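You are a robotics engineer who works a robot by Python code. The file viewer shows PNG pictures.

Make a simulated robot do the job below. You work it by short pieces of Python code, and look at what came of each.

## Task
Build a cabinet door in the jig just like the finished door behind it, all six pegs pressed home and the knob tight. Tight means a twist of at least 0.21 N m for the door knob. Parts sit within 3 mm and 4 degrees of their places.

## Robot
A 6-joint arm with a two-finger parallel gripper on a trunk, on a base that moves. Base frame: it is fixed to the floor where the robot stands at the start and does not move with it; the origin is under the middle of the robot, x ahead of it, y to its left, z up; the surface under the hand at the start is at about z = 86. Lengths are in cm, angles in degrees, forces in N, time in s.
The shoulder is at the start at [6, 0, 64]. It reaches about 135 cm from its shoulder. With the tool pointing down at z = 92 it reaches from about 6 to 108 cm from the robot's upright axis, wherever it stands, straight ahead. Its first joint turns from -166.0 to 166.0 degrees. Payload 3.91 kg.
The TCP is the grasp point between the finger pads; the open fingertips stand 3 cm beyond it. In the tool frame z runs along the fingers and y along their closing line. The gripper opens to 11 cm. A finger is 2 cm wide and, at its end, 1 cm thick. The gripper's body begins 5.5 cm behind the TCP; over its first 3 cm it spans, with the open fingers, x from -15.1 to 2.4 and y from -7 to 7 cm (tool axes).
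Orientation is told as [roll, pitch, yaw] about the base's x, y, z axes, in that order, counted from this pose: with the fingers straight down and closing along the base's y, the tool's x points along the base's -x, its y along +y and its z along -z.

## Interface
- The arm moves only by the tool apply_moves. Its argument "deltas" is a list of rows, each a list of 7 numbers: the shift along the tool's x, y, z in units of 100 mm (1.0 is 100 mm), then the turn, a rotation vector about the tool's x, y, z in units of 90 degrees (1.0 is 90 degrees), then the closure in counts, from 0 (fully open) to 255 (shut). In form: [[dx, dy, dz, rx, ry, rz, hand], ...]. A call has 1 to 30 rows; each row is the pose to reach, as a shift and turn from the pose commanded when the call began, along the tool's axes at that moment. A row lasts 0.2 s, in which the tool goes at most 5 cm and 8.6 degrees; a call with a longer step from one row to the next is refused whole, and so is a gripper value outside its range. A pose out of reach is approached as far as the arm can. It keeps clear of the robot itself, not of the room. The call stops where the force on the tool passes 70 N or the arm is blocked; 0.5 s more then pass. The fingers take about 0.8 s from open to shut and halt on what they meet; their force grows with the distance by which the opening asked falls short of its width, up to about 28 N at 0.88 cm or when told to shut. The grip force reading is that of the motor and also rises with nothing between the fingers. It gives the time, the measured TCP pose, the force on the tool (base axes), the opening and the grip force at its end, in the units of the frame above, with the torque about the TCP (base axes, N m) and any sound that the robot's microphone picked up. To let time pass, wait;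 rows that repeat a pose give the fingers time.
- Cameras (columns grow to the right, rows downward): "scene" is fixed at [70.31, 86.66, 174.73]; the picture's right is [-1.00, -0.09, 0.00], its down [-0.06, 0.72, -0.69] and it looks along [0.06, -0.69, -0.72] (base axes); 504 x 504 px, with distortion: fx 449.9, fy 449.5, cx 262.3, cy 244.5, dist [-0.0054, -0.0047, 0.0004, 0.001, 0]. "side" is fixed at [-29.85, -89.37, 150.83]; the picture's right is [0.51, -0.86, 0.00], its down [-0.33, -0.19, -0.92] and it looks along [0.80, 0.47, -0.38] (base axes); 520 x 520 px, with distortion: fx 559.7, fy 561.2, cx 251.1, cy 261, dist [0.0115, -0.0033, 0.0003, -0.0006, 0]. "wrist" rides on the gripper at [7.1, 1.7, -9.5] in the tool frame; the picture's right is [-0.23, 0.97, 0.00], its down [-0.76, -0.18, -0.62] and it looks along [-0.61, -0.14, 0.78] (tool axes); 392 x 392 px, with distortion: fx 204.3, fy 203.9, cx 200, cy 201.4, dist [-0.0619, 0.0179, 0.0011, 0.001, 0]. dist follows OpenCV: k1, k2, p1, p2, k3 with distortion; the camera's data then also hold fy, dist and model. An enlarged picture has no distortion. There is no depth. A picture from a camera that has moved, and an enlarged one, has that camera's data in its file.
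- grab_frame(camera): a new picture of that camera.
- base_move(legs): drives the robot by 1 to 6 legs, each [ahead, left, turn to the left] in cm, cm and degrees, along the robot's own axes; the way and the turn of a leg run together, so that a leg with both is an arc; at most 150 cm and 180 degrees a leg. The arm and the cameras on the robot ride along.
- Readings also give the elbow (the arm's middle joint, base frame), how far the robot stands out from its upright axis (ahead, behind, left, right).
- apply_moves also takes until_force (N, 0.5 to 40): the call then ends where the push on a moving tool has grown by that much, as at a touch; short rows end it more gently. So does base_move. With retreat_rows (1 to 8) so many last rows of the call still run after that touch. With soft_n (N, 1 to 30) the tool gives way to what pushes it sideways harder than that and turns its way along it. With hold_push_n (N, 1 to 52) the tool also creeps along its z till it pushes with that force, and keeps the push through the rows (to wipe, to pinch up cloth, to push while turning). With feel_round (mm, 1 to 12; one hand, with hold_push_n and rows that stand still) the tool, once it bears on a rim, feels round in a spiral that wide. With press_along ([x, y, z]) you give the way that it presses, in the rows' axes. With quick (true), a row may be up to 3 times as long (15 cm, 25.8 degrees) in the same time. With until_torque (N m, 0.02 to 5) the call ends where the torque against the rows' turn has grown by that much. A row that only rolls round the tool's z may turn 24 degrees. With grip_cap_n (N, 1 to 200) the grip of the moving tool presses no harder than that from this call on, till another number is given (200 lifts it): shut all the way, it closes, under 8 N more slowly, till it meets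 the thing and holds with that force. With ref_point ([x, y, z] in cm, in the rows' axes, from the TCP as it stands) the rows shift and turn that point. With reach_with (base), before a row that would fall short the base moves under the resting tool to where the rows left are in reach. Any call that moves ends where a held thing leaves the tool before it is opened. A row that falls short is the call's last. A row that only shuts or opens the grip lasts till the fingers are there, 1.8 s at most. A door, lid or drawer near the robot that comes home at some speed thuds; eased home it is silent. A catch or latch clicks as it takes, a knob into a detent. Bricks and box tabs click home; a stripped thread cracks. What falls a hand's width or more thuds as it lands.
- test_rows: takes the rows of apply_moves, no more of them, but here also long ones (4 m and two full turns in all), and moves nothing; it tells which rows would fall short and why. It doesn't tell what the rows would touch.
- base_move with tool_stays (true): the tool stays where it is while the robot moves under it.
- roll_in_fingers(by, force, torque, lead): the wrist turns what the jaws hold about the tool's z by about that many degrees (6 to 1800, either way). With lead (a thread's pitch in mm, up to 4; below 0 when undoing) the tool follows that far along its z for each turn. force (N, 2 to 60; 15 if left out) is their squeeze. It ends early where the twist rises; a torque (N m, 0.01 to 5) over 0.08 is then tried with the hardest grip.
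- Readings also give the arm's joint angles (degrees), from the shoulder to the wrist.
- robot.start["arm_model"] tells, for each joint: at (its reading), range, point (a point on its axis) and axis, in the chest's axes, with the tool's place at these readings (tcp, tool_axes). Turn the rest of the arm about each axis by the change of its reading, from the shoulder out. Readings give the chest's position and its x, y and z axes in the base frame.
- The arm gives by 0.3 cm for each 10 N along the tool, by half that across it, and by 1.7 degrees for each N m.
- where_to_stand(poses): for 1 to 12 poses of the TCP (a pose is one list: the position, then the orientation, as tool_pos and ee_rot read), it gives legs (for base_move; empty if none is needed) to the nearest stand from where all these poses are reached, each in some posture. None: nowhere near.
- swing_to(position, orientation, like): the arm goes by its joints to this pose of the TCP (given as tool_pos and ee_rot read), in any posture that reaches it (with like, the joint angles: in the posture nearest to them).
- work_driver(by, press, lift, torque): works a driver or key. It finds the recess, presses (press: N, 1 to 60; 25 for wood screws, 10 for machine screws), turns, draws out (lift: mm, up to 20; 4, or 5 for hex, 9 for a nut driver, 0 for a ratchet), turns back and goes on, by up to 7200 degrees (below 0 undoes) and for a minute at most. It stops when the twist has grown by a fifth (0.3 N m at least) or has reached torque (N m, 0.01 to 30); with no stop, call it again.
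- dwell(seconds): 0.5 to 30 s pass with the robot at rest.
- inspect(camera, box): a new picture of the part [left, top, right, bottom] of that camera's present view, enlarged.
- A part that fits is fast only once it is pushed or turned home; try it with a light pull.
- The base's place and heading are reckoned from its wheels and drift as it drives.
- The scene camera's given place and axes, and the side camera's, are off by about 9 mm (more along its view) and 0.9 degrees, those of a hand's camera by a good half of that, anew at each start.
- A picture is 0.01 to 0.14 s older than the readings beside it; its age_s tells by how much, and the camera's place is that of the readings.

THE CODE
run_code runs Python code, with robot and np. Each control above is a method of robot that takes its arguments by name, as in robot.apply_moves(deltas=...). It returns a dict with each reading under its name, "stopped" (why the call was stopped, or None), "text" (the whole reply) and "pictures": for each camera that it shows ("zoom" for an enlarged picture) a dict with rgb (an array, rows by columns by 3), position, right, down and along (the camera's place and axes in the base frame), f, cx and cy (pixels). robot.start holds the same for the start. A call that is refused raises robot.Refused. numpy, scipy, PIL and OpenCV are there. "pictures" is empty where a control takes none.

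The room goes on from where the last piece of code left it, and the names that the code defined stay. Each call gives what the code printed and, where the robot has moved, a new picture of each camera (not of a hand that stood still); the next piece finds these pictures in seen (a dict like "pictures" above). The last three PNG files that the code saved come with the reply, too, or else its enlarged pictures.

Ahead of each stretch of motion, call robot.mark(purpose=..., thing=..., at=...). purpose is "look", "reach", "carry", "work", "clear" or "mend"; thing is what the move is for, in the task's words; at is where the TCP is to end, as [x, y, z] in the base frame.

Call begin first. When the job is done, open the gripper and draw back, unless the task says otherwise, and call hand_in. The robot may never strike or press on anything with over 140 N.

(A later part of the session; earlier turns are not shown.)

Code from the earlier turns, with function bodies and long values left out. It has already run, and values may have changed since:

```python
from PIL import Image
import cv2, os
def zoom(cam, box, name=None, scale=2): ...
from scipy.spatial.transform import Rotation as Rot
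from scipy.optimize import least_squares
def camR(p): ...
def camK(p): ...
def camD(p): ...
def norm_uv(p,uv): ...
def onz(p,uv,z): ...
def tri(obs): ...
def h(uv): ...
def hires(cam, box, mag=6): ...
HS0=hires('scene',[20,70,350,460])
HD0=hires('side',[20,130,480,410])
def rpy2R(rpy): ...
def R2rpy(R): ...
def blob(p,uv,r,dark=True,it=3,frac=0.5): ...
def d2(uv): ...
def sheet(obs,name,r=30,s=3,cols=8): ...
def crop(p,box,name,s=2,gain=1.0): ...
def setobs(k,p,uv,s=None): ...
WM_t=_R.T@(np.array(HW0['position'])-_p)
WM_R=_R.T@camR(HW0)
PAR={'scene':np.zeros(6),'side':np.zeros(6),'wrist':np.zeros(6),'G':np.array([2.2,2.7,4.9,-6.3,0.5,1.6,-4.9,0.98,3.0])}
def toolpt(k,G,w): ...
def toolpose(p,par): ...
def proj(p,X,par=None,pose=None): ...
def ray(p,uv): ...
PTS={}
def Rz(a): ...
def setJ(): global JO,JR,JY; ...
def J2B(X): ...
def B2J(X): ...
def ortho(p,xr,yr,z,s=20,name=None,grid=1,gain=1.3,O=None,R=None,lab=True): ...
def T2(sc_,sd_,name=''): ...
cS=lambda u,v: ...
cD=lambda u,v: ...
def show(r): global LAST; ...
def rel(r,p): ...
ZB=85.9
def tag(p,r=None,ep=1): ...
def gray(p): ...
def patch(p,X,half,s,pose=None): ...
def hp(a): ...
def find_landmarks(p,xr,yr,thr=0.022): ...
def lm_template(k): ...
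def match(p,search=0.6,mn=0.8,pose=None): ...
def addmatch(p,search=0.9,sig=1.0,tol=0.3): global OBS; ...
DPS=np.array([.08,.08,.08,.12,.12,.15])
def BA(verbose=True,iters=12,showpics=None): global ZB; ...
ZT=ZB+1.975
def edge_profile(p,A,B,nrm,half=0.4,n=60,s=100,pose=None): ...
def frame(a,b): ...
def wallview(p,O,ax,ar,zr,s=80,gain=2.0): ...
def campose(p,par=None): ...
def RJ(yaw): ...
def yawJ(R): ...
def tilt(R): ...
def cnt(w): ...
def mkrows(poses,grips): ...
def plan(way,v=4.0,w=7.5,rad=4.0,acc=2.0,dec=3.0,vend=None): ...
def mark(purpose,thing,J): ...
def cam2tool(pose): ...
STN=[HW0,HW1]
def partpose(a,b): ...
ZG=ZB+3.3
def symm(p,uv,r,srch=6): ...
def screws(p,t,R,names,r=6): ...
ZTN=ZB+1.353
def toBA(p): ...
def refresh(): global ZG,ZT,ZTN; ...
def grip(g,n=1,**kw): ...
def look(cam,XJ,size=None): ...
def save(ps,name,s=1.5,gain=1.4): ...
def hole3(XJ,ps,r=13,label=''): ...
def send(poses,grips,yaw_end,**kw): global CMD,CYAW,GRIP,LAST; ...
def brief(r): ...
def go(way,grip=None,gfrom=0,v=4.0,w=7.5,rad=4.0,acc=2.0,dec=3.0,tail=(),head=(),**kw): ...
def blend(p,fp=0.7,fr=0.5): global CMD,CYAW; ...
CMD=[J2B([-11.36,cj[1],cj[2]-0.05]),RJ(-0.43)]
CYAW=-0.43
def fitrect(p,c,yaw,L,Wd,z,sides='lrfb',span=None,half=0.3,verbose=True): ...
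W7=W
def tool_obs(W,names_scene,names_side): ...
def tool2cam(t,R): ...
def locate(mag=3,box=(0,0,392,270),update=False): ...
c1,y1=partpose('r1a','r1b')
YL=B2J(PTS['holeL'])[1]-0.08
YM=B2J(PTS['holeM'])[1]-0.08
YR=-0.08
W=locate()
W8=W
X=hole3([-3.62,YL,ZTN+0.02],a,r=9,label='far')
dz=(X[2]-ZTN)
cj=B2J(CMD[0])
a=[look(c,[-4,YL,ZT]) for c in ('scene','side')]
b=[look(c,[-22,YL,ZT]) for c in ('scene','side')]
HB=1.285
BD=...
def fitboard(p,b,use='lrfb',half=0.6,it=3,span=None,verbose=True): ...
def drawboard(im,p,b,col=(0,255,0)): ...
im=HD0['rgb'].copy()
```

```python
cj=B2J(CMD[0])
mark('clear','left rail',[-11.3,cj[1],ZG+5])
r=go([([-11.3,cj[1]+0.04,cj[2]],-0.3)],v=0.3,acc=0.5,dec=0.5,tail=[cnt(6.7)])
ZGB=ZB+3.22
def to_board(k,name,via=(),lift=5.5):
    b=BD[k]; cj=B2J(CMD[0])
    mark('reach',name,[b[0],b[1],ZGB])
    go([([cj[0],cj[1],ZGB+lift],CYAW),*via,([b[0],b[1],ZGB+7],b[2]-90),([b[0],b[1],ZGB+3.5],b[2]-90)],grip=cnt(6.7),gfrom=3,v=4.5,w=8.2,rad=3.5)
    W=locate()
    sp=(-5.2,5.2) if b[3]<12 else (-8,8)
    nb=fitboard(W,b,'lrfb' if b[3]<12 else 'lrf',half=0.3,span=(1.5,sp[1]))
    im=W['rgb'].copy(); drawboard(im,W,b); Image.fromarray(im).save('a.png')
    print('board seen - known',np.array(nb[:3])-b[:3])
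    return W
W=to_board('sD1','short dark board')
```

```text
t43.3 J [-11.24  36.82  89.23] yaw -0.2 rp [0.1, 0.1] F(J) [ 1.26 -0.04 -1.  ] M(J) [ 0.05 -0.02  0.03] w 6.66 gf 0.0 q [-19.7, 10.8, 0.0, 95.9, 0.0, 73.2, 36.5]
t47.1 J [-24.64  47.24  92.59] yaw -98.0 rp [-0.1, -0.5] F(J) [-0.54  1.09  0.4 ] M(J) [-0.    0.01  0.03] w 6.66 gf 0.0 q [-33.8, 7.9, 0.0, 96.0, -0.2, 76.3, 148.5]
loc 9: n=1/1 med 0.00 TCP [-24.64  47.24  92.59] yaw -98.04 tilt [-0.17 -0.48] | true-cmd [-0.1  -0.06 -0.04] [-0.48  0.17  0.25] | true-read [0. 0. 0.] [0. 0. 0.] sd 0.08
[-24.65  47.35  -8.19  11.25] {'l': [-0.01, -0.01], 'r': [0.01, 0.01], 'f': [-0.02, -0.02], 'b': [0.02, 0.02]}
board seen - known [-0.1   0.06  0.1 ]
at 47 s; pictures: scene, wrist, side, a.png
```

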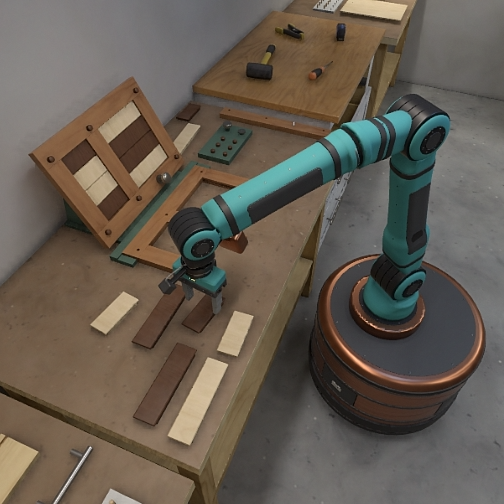

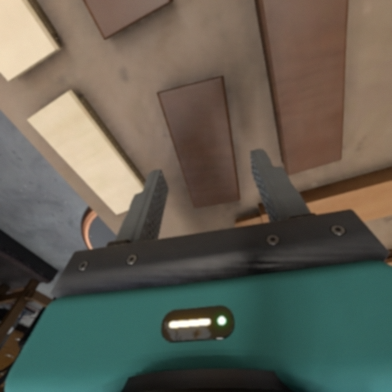

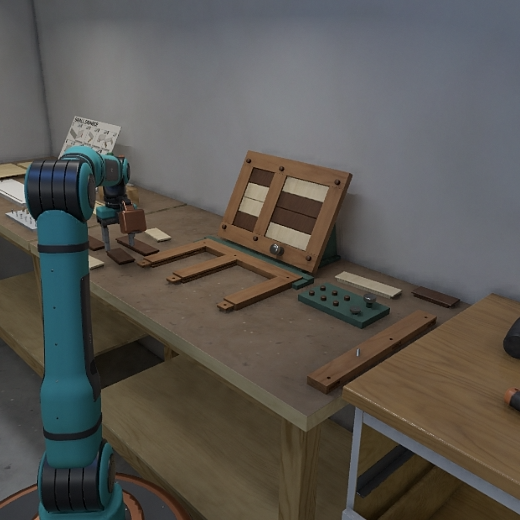

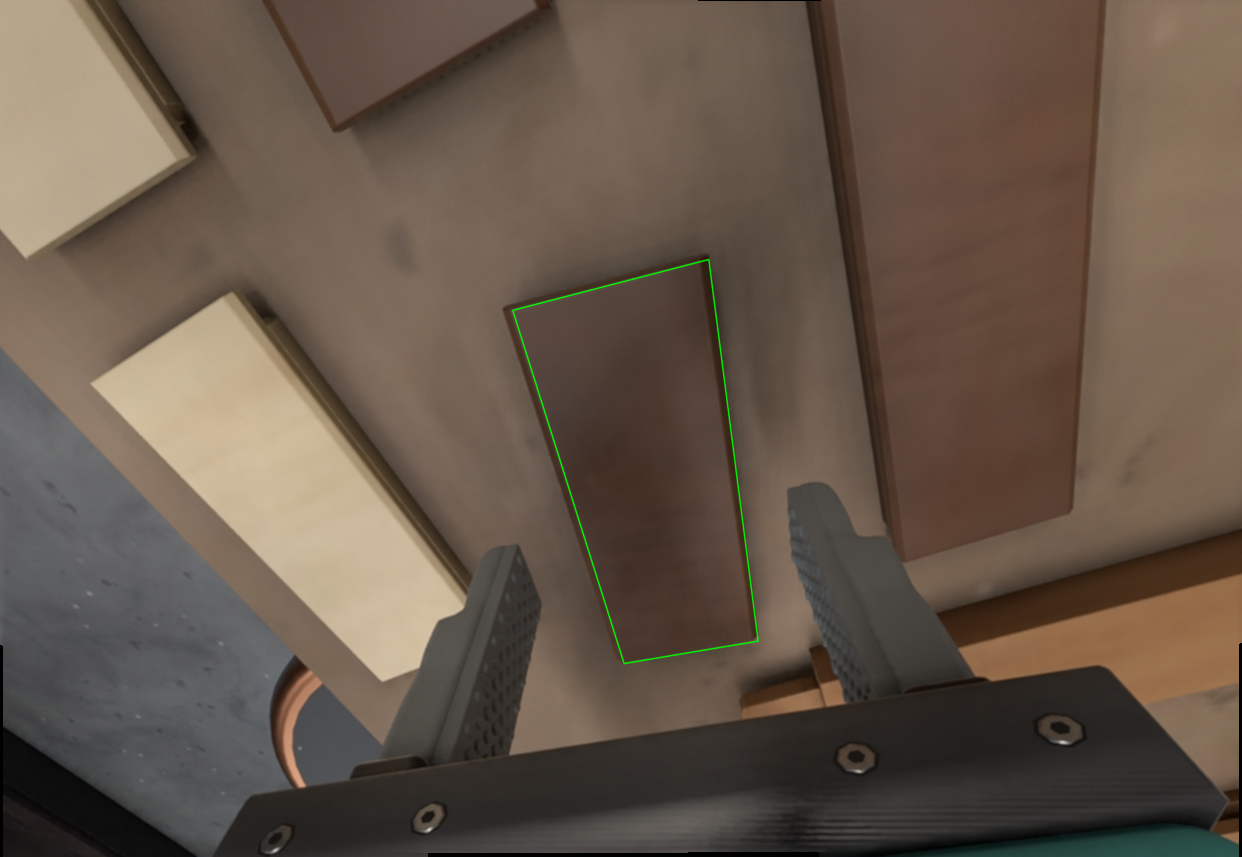

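```python
def railends():
    out=[]
    for y in (YR,YM,YL):
        a=[look(c,[-22.9,y,ZTN]) for c in ('scene','side')]
        out.append([B2J(onz(p,blob(p,proj(p,J2B([-22.87,y,ZTN])),11),ZTN))[:2] for p in a])
    print('rail ends',np.round(out,2).tolist()); return np.array(out)
def pick_carry(k,name,Y,via=(),off=(0,0)):
    global GR
    b=BD[k]; g=[b[0]+off[0],b[1]+off[1]]
    mark('reach',name,[*g,ZGB])
    r=go([([*g,ZGB],b[2]-90)],v=1.8,acc=1.5,dec=2,tail=[255])
    GR=dict(t=np.array(r['tool_pos']),R=rpy2R(r['ee_rot']),w=r['width'])
    assert 4.7<r['width']<5.1
    mark('carry',name,[-27.3,Y,ZGB])
    r=go([([*g,ZGB+5],b[2]-90),*via,([-27.5,Y,ZGB+5],-90),([-27.3,Y,ZGB+0.06],-90)],v=4.0,rad=3.0,dec=4,tail=[255,255])
    return inhand(k)
def inhand(k):
    W=locate(); t,R=W['true']; tj=B2J(t); L=BD[k][3]
    E=JR.T@np.degrees(Rot.from_matrix(R@GR['R'].T).as_rotvec())
    tl=tilt(R)-tilt(GR['R']); dz=t[2]-GR['t'][2]
    global HB
    hb=HB; HB=hb+dz
    nb=fitboard(W,[tj[0],tj[1],yawJ(R)+90,L],'lrfb' if L<12 else 'lrf',half=0.3,span=(1.5,L/2-0.6))
    im=W['rgb'].copy(); drawboard(im,W,nb); HB=hb
    Image.fromarray(im).save('a.png')
    print('rise since grasp %.2f, tilt change'%dz,tl)
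    ps=[look(c,[tj[0]+2,tj[1],ZB+1],None if L<12 else 110) for c in ('scene','side')]; save(ps,'b.png')
    return W,nb
e=railends()
YS=(e[1,0,1]+e[2,0,1])/2; YB=(e[0,0,1]+e[1,0,1])/2; print(YS,YB)
W,nb=pick_carry('sD1','short dark board',29.33)
```

```text
rail ends [[[-23.81, 1.04], [-22.89, -0.17]], [[-23.15, 21.89], [-22.89, 21.81]], [[-22.11, 36.11], [-22.89, 36.83]]]
28.996523343722554 11.464451987653371
t49.2 J [-24.59  47.38  89.14] yaw -98.0 rp [-0.1, -0.3] F(J) [-0.61 -0.39 -0.6 ] M(J) [ 0.    0.02 -0.01] w 4.88 gf 28.2 q [-33.8, 8.6, 0.0, 98.9, -0.1, 72.6, 148.4]
t51.7 J [-27.34  29.27  89.19] yaw -90.3 rp [-0.1, -0.4] F(J) [-0.69  0.21  0.  ] M(J) [-0.    0.01  0.02] w 4.88 gf 27.5 q [-23.4, -5.3, 0.0, 114.5, -0.2, 71.0, 130.3]
   > mean force: [-0.1, -0.21, -0.59]
loc 10: n=7/8 med 1.01 TCP [-27.31  29.21  89.23] yaw -90.32 tilt [-0.12 -0.4 ] | true-cmd [-0.01 -0.12  0.04] [-0.4   0.12 -0.32] | true-read [ 0.04 -0.06  0.04] [0.   0.02 0.02] sd 0.016
[-27.32  29.28  -0.46  11.25] {'l': [-0.0, -0.01], 'r': [0.0, 0.01], 'f': [0.0, 0.01], 'b': [-0.01, -0.0]}
rise since grasp 0.09, tilt change [ 0.02 -0.11]
at 52 s; pictures: scene, wrist, side, a.png, b.png
```

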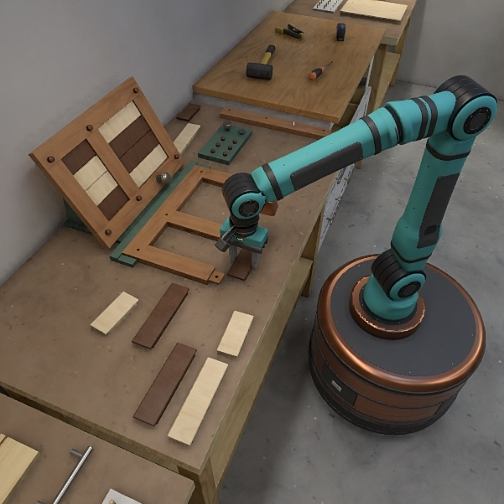

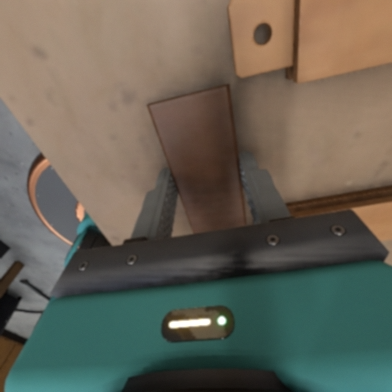

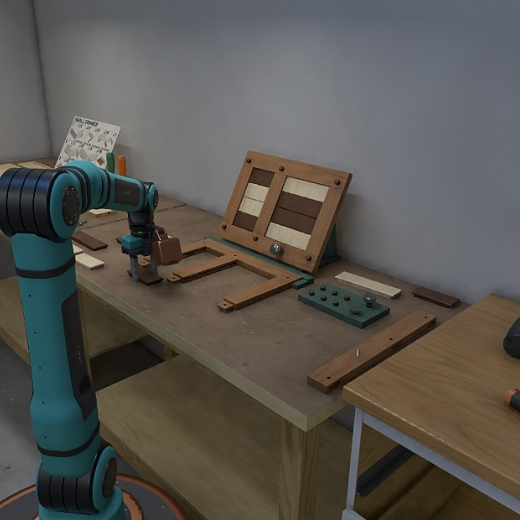

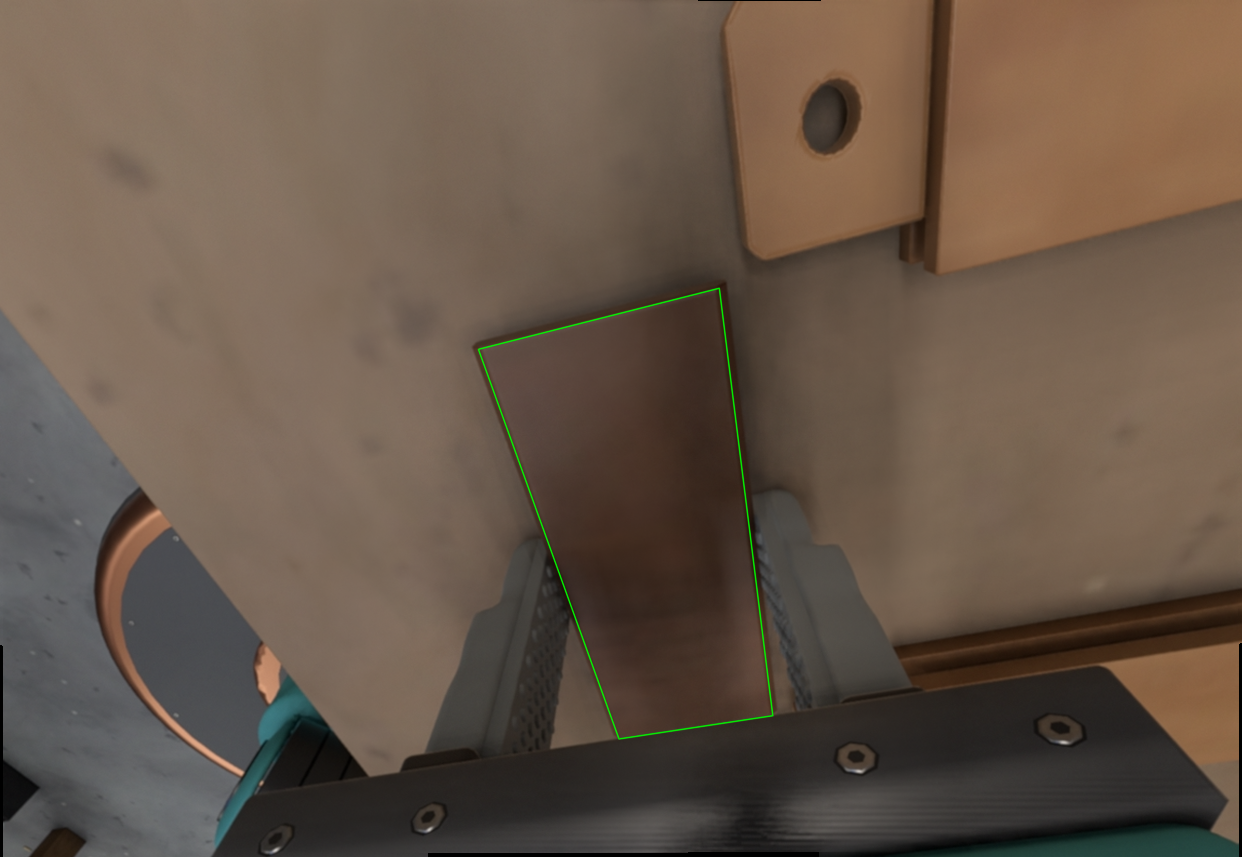

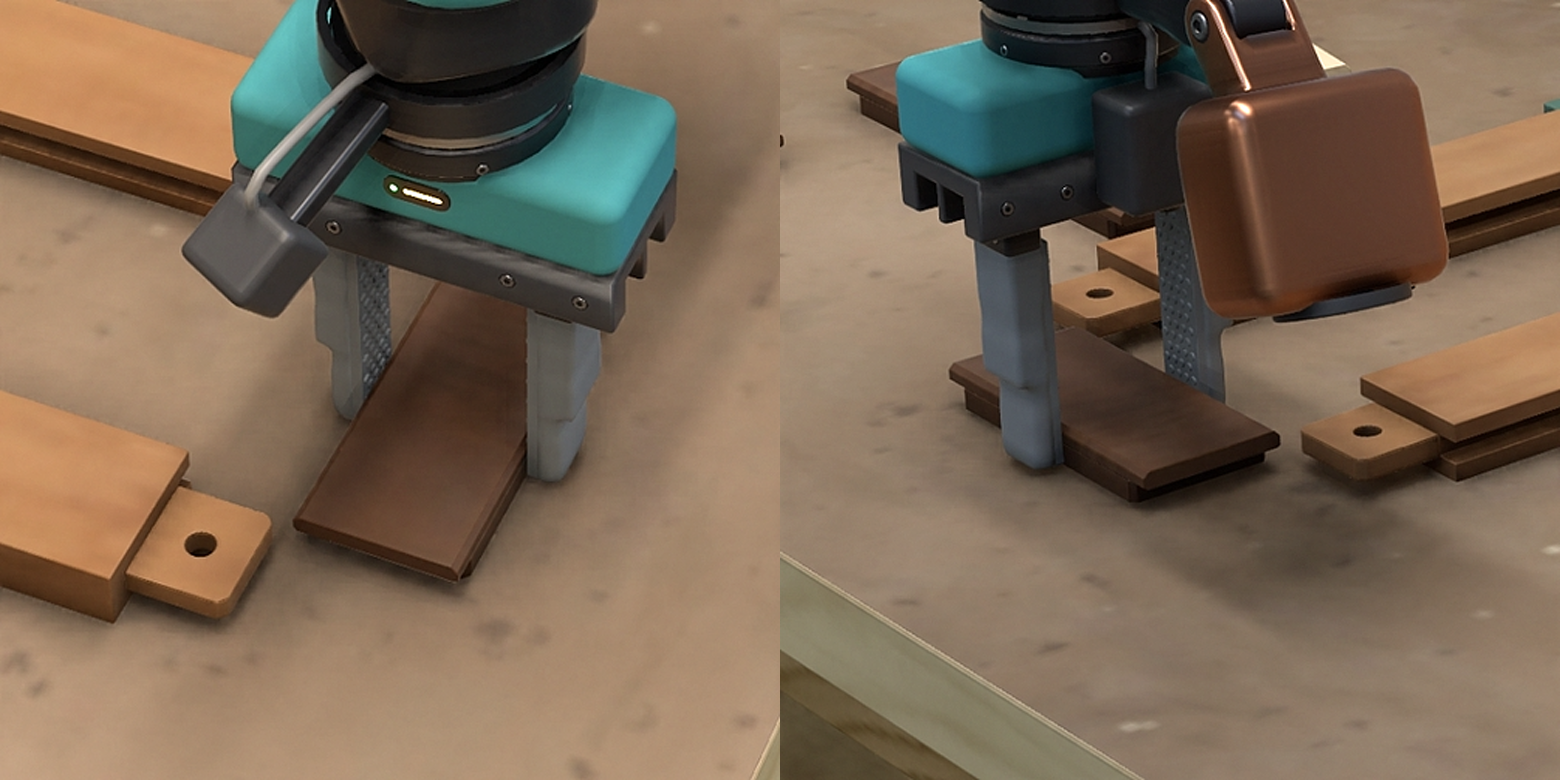

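```python
def enter(W,nb,name,Yt,press=0.03,x1=-21.8):
    t,R=W['true']; cj=B2J(CMD[0]); dz=t[2]-GR['t'][2]
    y=cj[1]+(Yt-nb[1]); z=cj[2]-dz-press; yw=CYAW-nb[2]
    mark('work',name,[x1,y,z])
    return go([([cj[0]+0.35,y,z],yw),([x1,y,z],yw)],v=0.5,rad=0.1,acc=1.5,dec=1,until_force=6)
r=enter(W,nb,'short dark board',29.32)
save([look(c,[-20,29.3,ZB+1]) for c in ('scene','side')],'b.png')
```

```text
t54.9 J [-21.89  29.23  89.04] yaw -89.8 rp [-0.2, -0.3] F(J) [ 1.28  0.59 -1.6 ] M(J) [ 0.05 -0.02 -0.01] w 4.88 gf 27.8 q [-19.9, -1.1, 0.0, 110.3, -0.2, 71.0, 126.3]
at 55 s; pictures: scene, wrist, side, b.png
```

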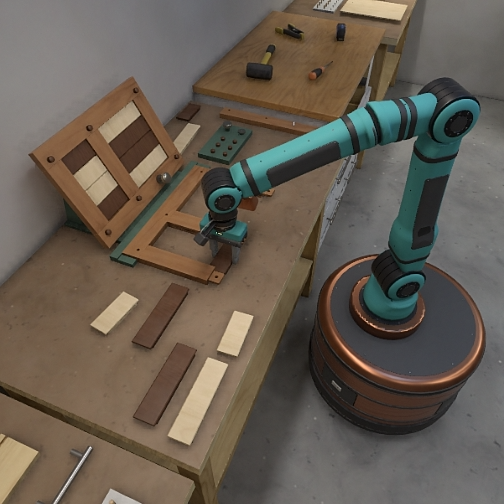

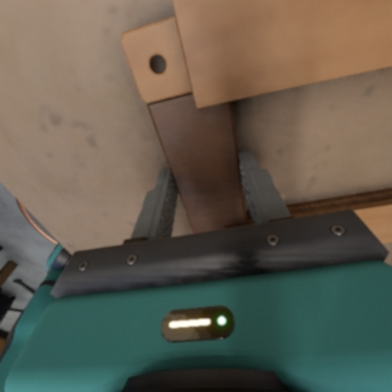

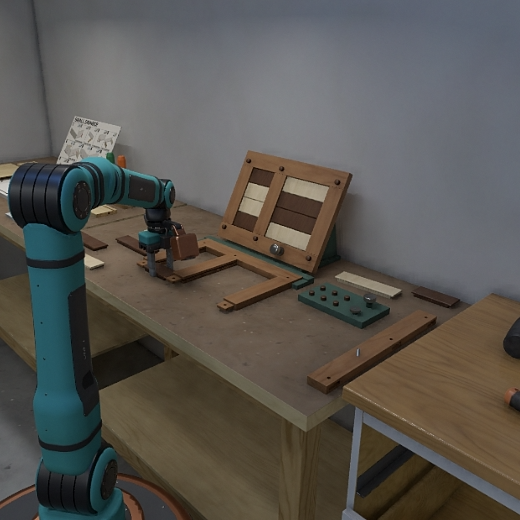

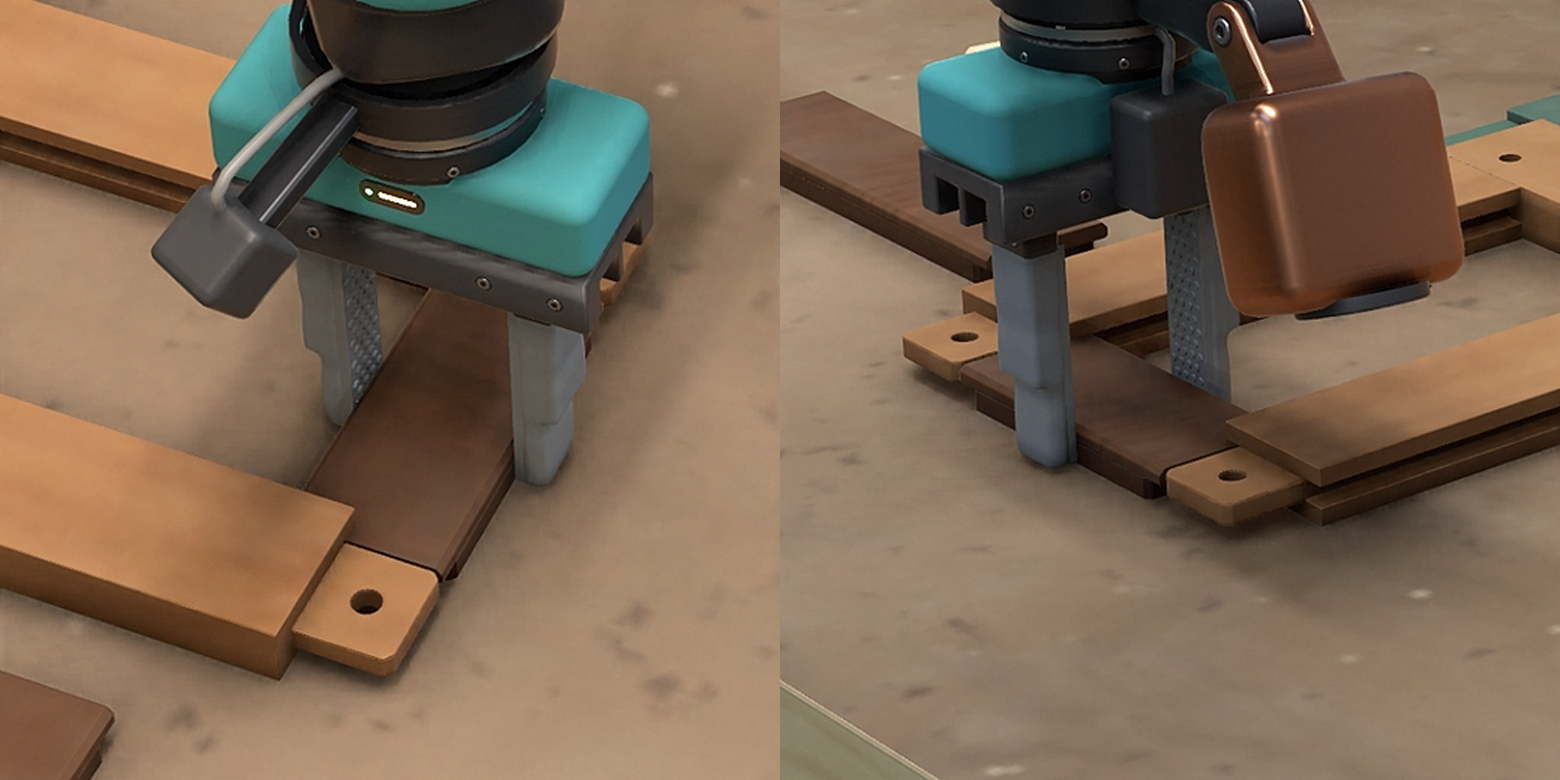

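```python
XF=-1.45
def slide(n,name,dy=0.03):
    cj=B2J(CMD[0]); x=XF-2.46-(n-1)*4.93-1.7
    mark('work',name,[x,cj[1],cj[2]])
    r=go([([x,cj[1]+dy*(x-cj[0])/16,cj[2]],CYAW)],v=1.4,acc=2,dec=3)
    assert not r['stopped']
    mark('clear',name,[x,cj[1],ZGB+5])
    return grip(cnt(5.6))
slide(1,'short dark board')
def to_board(k,name,via=(),lift=5.5,hover=3.5):
    b=BD[k]; cj=B2J(CMD[0])
    mark('reach',name,[b[0],b[1],ZGB])
    go([([cj[0],cj[1],ZGB+lift],CYAW),*via,([b[0],b[1],ZGB+7],b[2]-90),([b[0],b[1],ZGB+hover],b[2]-90)],grip=cnt(6.7),gfrom=5,v=4.5,w=8.2,rad=3.0,acc=3)
    W=locate()
    sp=(-5.2,5.2) if b[3]<12 else (-8,8)
    nb=fitboard(W,b,'lrfb' if b[3]<12 else 'lrf',half=0.3,span=(1.5,sp[1]))
    im=W['rgb'].copy(); drawboard(im,W,b); Image.fromarray(im[::1,::1]).resize((828,571)).save('a.png')
    print('board seen - known',np.array(nb[:3])-b[:3])
    return W
W=to_board('sL2','short light board')
```

```text
t58.3 J [-5.54 29.3  89.06] yaw -89.7 rp [0.1, -0.2] F(J) [-0.15  0.16 -2.5 ] M(J) [ 0.    0.05 -0.02] w 4.88 gf 27.8 q [-12.1, 11.6, 0.0, 95.0, -0.2, 73.3, 118.4]
t58.9 J [-5.54 29.33 89.03] yaw -89.7 rp [0.0, -0.2] F(J) [ 0.02 -0.41  0.2 ] M(J) [ 0.04 -0.04 -0.03] w 5.58 gf 0.0 q [-12.1, 11.6, 0.0, 94.9, -0.2, 73.3, 118.4]
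   > mean force: [-0.23, 0.34, -0.86]
t62.0 J [-34.27  50.03  92.82] yaw -86.5 rp [0.0, 0.0] F(J) [ 0.71 -0.62 -0.1 ] M(J) [-0.01  0.01 -0.03] w 6.67 gf 0.1 q [-41.9, 4.6, 0.0, 99.9, 0.0, 75.3, 144.9]
loc 11: n=2/2 med 0.56 TCP [-34.11  49.97  92.89] yaw -86.60 tilt [ 0.06 -0.01] | true-cmd [-0.07 -0.08  0.25] [-0.01 -0.06 -0.22] | true-read [ 0.16 -0.06  0.07] [-0.01 -0.06 -0.05] sd 0.046
[-34.07  50.08   3.52  11.25] {'l': [0.0, 0.0], 'r': [-0.0, -0.0], 'f': [0.1, 0.02], 'b': [-0.06, -0.06]}
board seen - known [-0.04  0.03 -0.11]
at 62 s; pictures: scene, wrist, side, a.png
```

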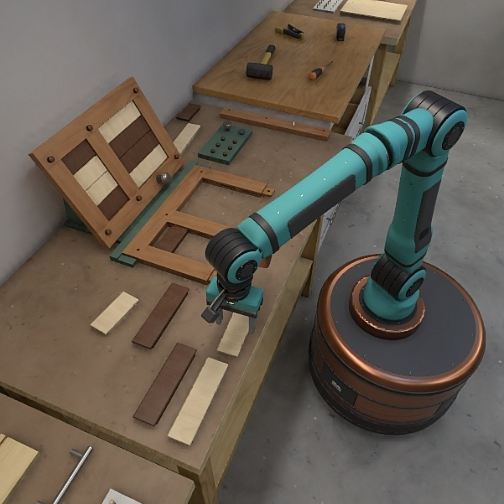

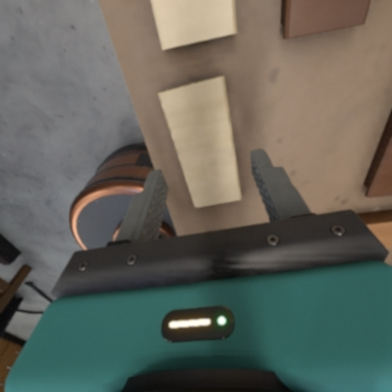

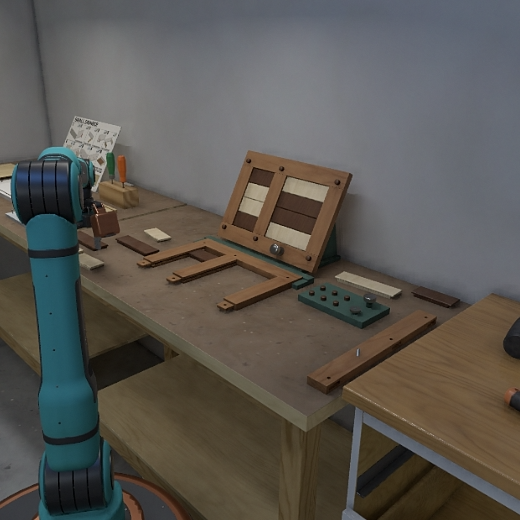

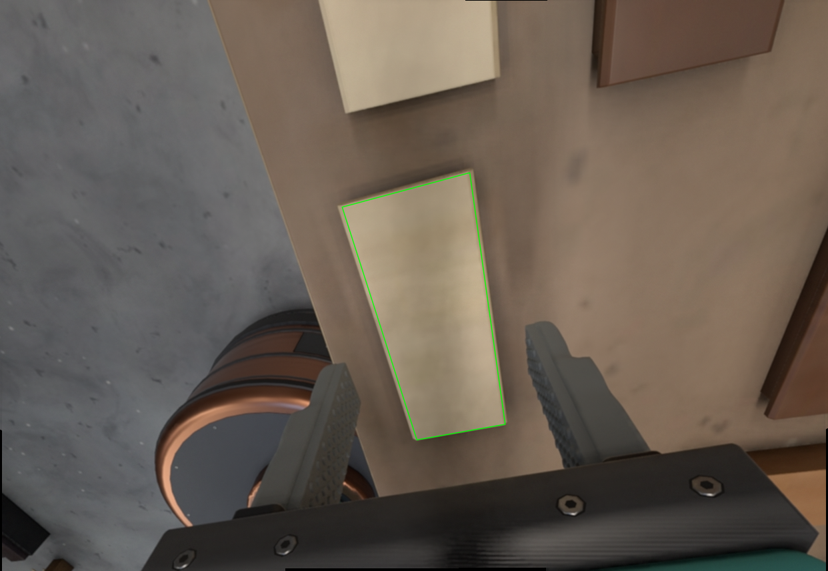

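```python
from scipy.ndimage import gaussian_filter1d
def grad_profile(p,A,B,nrm,half,n=60,s=100):
    A=np.array(A,float);B=np.array(B,float); t=np.linspace(0,1,n)[:,None,None]; o=np.arange(-half,half+1e-9,1/s)
    uv=proj(p,A+(B-A)*t+o[None,:,None]*np.array(nrm)).astype(np.float32)
    im=cv2.remap(p['rgb'],uv[...,0],uv[...,1],cv2.INTER_CUBIC).astype(float).mean(0)
    return o,np.linalg.norm(gaussian_filter1d(im,1.5,axis=0,order=1),axis=1)
def near_end(p,b,dz):
    """place of the board's +Y end along its length, from the top and the lower edge of its tongue"""
    Q=Rz(b[2]+90); c=np.array([b[0],b[1],ZB+dz]); L=b[3]; n=JR@Q@[1,0,0]
    oc=Q.T@(B2J(campose(p)[0])-c)
    y0,y1=(-1.9,1.9) if L<12 else (0.3,2.0)
    o,g=grad_profile(p,J2B(c+Q@[L/2,y0,HB]),J2B(c+Q@[L/2,y1,HB]),n,0.3)
    if oc[0]>L/2:
        o,g2=grad_profile(p,J2B(c+Q@[L/2,y0,0.72]),J2B(c+Q@[L/2,y1,0.72]),n,0.3); g=np.sqrt(g*g2)
    return o[g.argmax()],g.max()
_inhand=inhand
def inhand(k):
    W,nb=_inhand(k); dz=W['true'][0][2]-GR['t'][2]
    d,g=near_end(W,nb,dz); print('near end says %+.2f (%.1f)'%(d,g)); nb[1]+=d
    Image.open('a.png').resize((828,571)).save('a.png')
    print('board',np.round(nb,2)); return W,nb
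W,nb=pick_carry('sL2','short light board',29.36)
```

```text
t64.1 J [-34.12  50.02  89.13] yaw -86.5 rp [-0.1, -0.1] F(J) [ 0.05 -0.51 -0.2 ] M(J) [0.02 0.01 0.  ] w 4.9 gf 28.1 q [-41.8, 5.4, 0.0, 102.8, 0.0, 71.8, 144.8]
t66.8 J [-27.3   29.43  89.28] yaw -89.8 rp [-0.1, -0.1] F(J) [ 0.36 -0.52 -0.3 ] M(J) [ 0.03 -0.    0.03] w 4.9 gf 27.2 q [-23.4, -5.3, 0.0, 114.3, 0.0, 70.9, 129.8]
   > mean force: [-0.17, 0.02, -0.61]
loc 12: n=6/9 med 0.96 TCP [-27.23  29.38  89.31] yaw -89.93 tilt [-0.08 -0.11] | true-cmd [0.07 0.02 0.12] [-0.11  0.08  0.07] | true-read [ 0.07 -0.05  0.03] [-0.01 -0.02 -0.09] sd 0.016
[-27.24  29.48   0.17  11.25] {'l': [-0.0, -0.01], 'r': [0.0, 0.01], 'f': [-0.03, -0.04], 'b': [0.03, 0.04]}
rise since grasp 0.18, tilt change [ 0.02 -0.01]
near end says -0.03 (12.6)
board [-27.24  29.45   0.17  11.25]
at 67 s; pictures: scene, wrist, side, b.png, a.png
```

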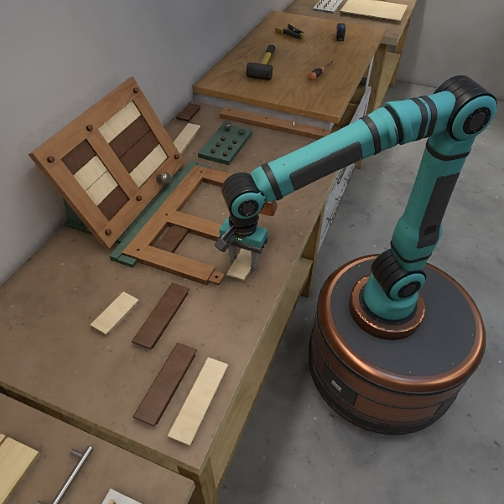

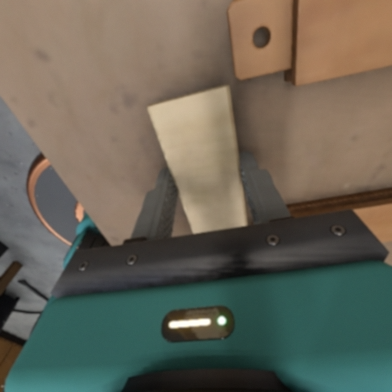

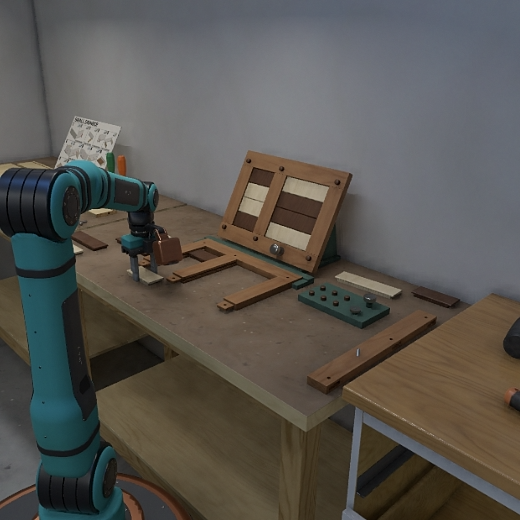

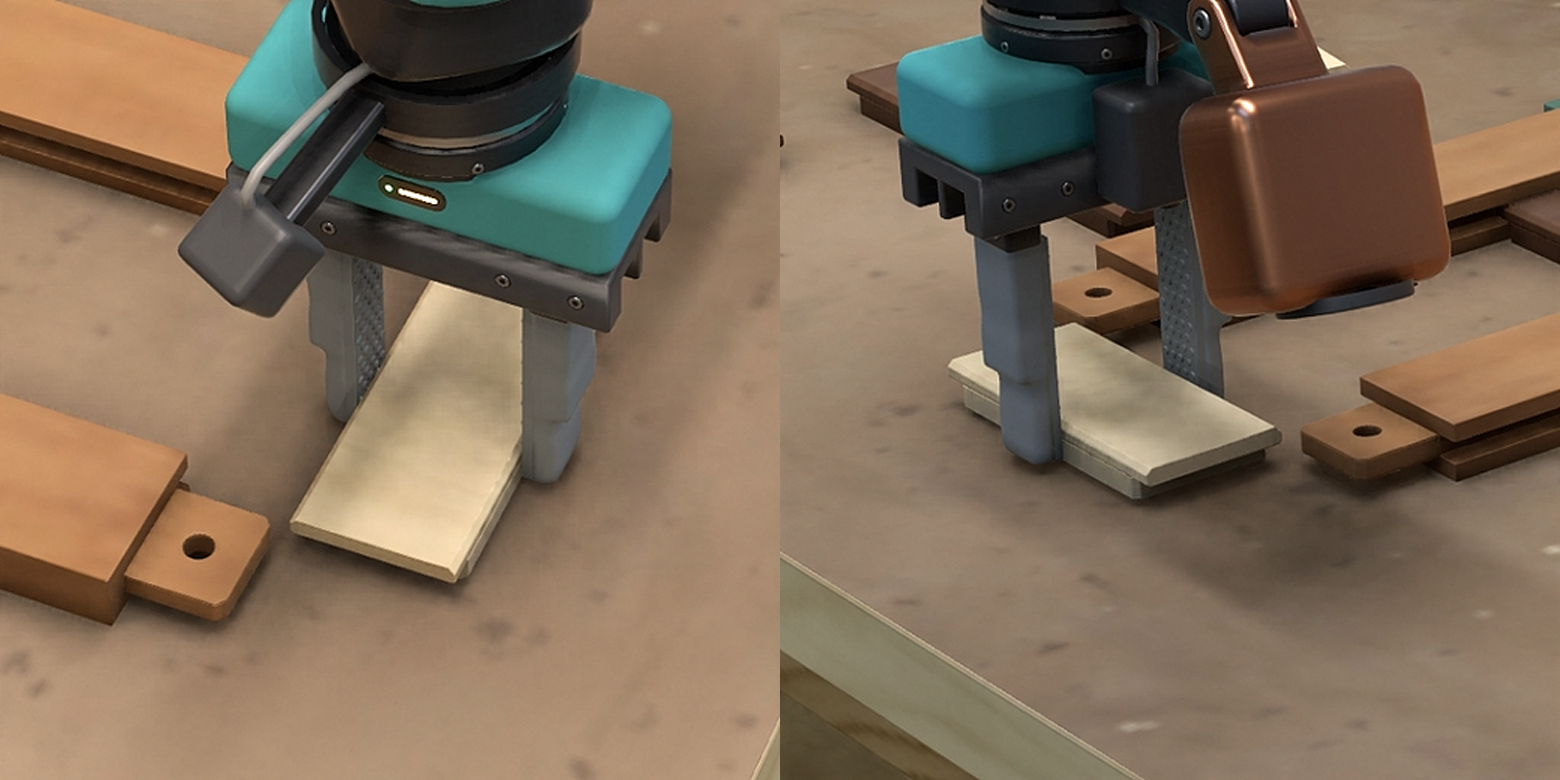

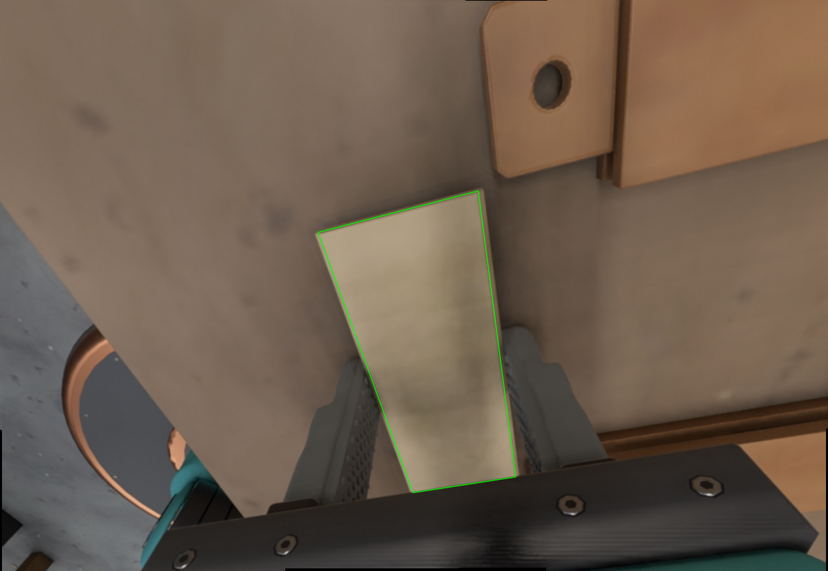

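```python
r=enter(W,nb,'short light board',29.32,press=-0.01)
assert not r['stopped']
slide(2,'short light board')
W=to_board('sL1','short light board')
```

```text
t69.9 J [-21.72  29.22  89.11] yaw -89.8 rp [-0.1, -0.1] F(J) [-1.04  0.    0.2 ] M(J) [-0.03 -0.02  0.  ] w 4.9 gf 28.0 q [-19.7, -1.3, 0.0, 110.4, 0.1, 70.8, 126.1]
t72.5 J [-10.54  29.18  89.07] yaw -89.8 rp [-0.1, -0.1] F(J) [-1.43 -0.11  0.4 ] M(J) [ 0.02 -0.    0.03] w 4.9 gf 28.0 q [-13.9, 7.5, 0.0, 100.3, 0.1, 72.1, 120.3]
t73.0 J [-10.55  29.2   89.02] yaw -90.3 rp [-0.1, 0.0] F(J) [-0.18  0.26 -0.4 ] M(J) [-0.03 -0.03 -0.01] w 5.58 gf 0.0 q [-14.0, 7.5, 0.0, 100.3, 0.0, 72.2, 120.8]
   > mean force: [-0.32, 0.63, 0.49]
t75.7 J [-5.29 55.81 92.71] yaw -98.3 rp [-0.2, 0.0] F(J) [-0.39 -0.43 -0.1 ] M(J) [-0.01  0.01 -0.04] w 6.67 gf 0.0 q [-27.4, 27.2, 0.0, 68.6, 0.1, 84.0, 142.3]
loc 13: n=18/19 med 0.68 TCP [-5.2  55.63 92.67] yaw -98.39 tilt [-0.17 -0.03] | true-cmd [ 0.06 -0.04  0.04] [-0.03  0.17 -0.03] | true-read [ 0.09 -0.18 -0.04] [-0.06 -0.03 -0.05] sd 0.014
[-5.22 55.66 -8.41 11.25] {'l': [0.0, 0.0], 'r': [-0.0, -0.0], 'f': [0.02, 0.02], 'b': [-0.02, -0.02]}
board seen - known [ 0.03 -0.01 -0.05]
at 76 s; pictures: scene, wrist, side, a.png
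```

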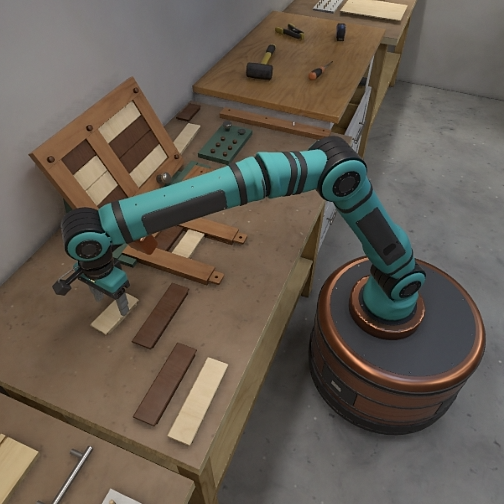

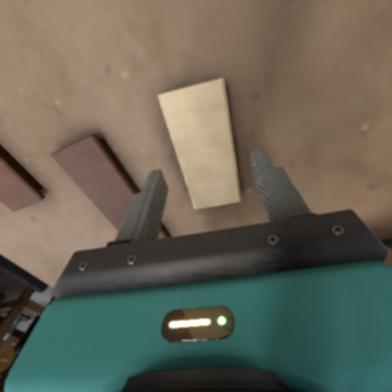

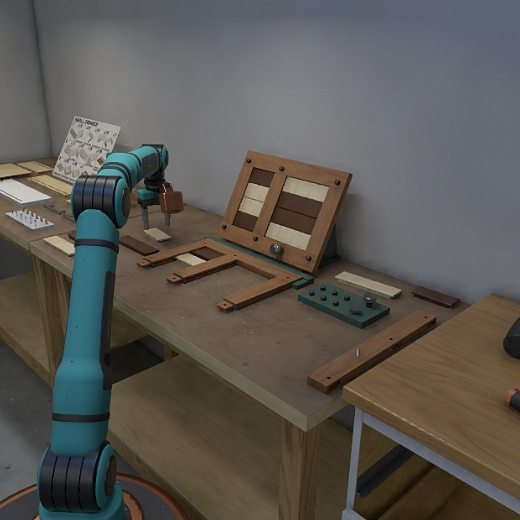

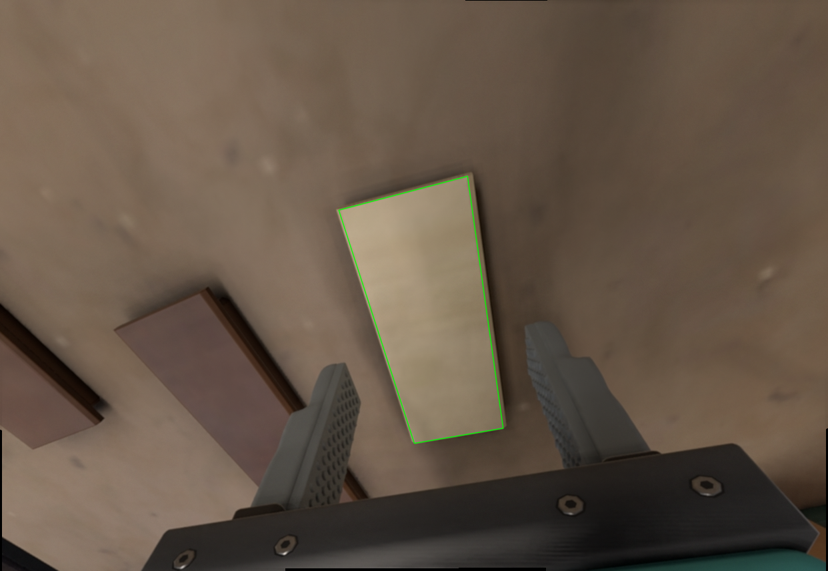

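```python
W,nb=pick_carry('sL1','short light board',29.32)
```

```text
t77.7 J [-5.38 55.71 89.04] yaw -98.3 rp [-0.2, -0.2] F(J) [-0.61  0.65  0.  ] M(J) [ 0.   -0.01 -0.01] w 4.87 gf 27.8 q [-27.5, 27.3, 0.0, 72.1, 0.1, 80.5, 142.3]
t81.0 J [-27.37  29.22  89.41] yaw -90.0 rp [-0.1, -0.4] F(J) [-0.29 -0.09 -0.7 ] M(J) [-0.04  0.01  0.  ] w 4.87 gf 28.1 q [-23.5, -5.4, 0.0, 114.3, -0.2, 71.2, 130.1]
   > mean force: [-0.24, 0.14, -0.9]
loc 14: n=7/9 med 0.52 TCP [-27.36  29.27  89.41] yaw -90.10 tilt [-0.11 -0.38] | true-cmd [-0.06 -0.05  0.21] [-0.38  0.11 -0.1 ] | true-read [ 0.01  0.05 -0.  ] [ 0.02  0.01 -0.06] sd 0.016
[-27.37  29.46  -0.22  11.25] {'l': [-0.02, -0.03], 'r': [0.02, 0.03], 'f': [-0.0, -0.01], 'b': [0.01, 0.0]}
rise since grasp 0.37, tilt change [ 0.11 -0.21]
near end says -0.01 (12.7)
board [-27.37  29.45  -0.22  11.25]
at 81 s; pictures: scene, wrist, side, b.png, a.png
```

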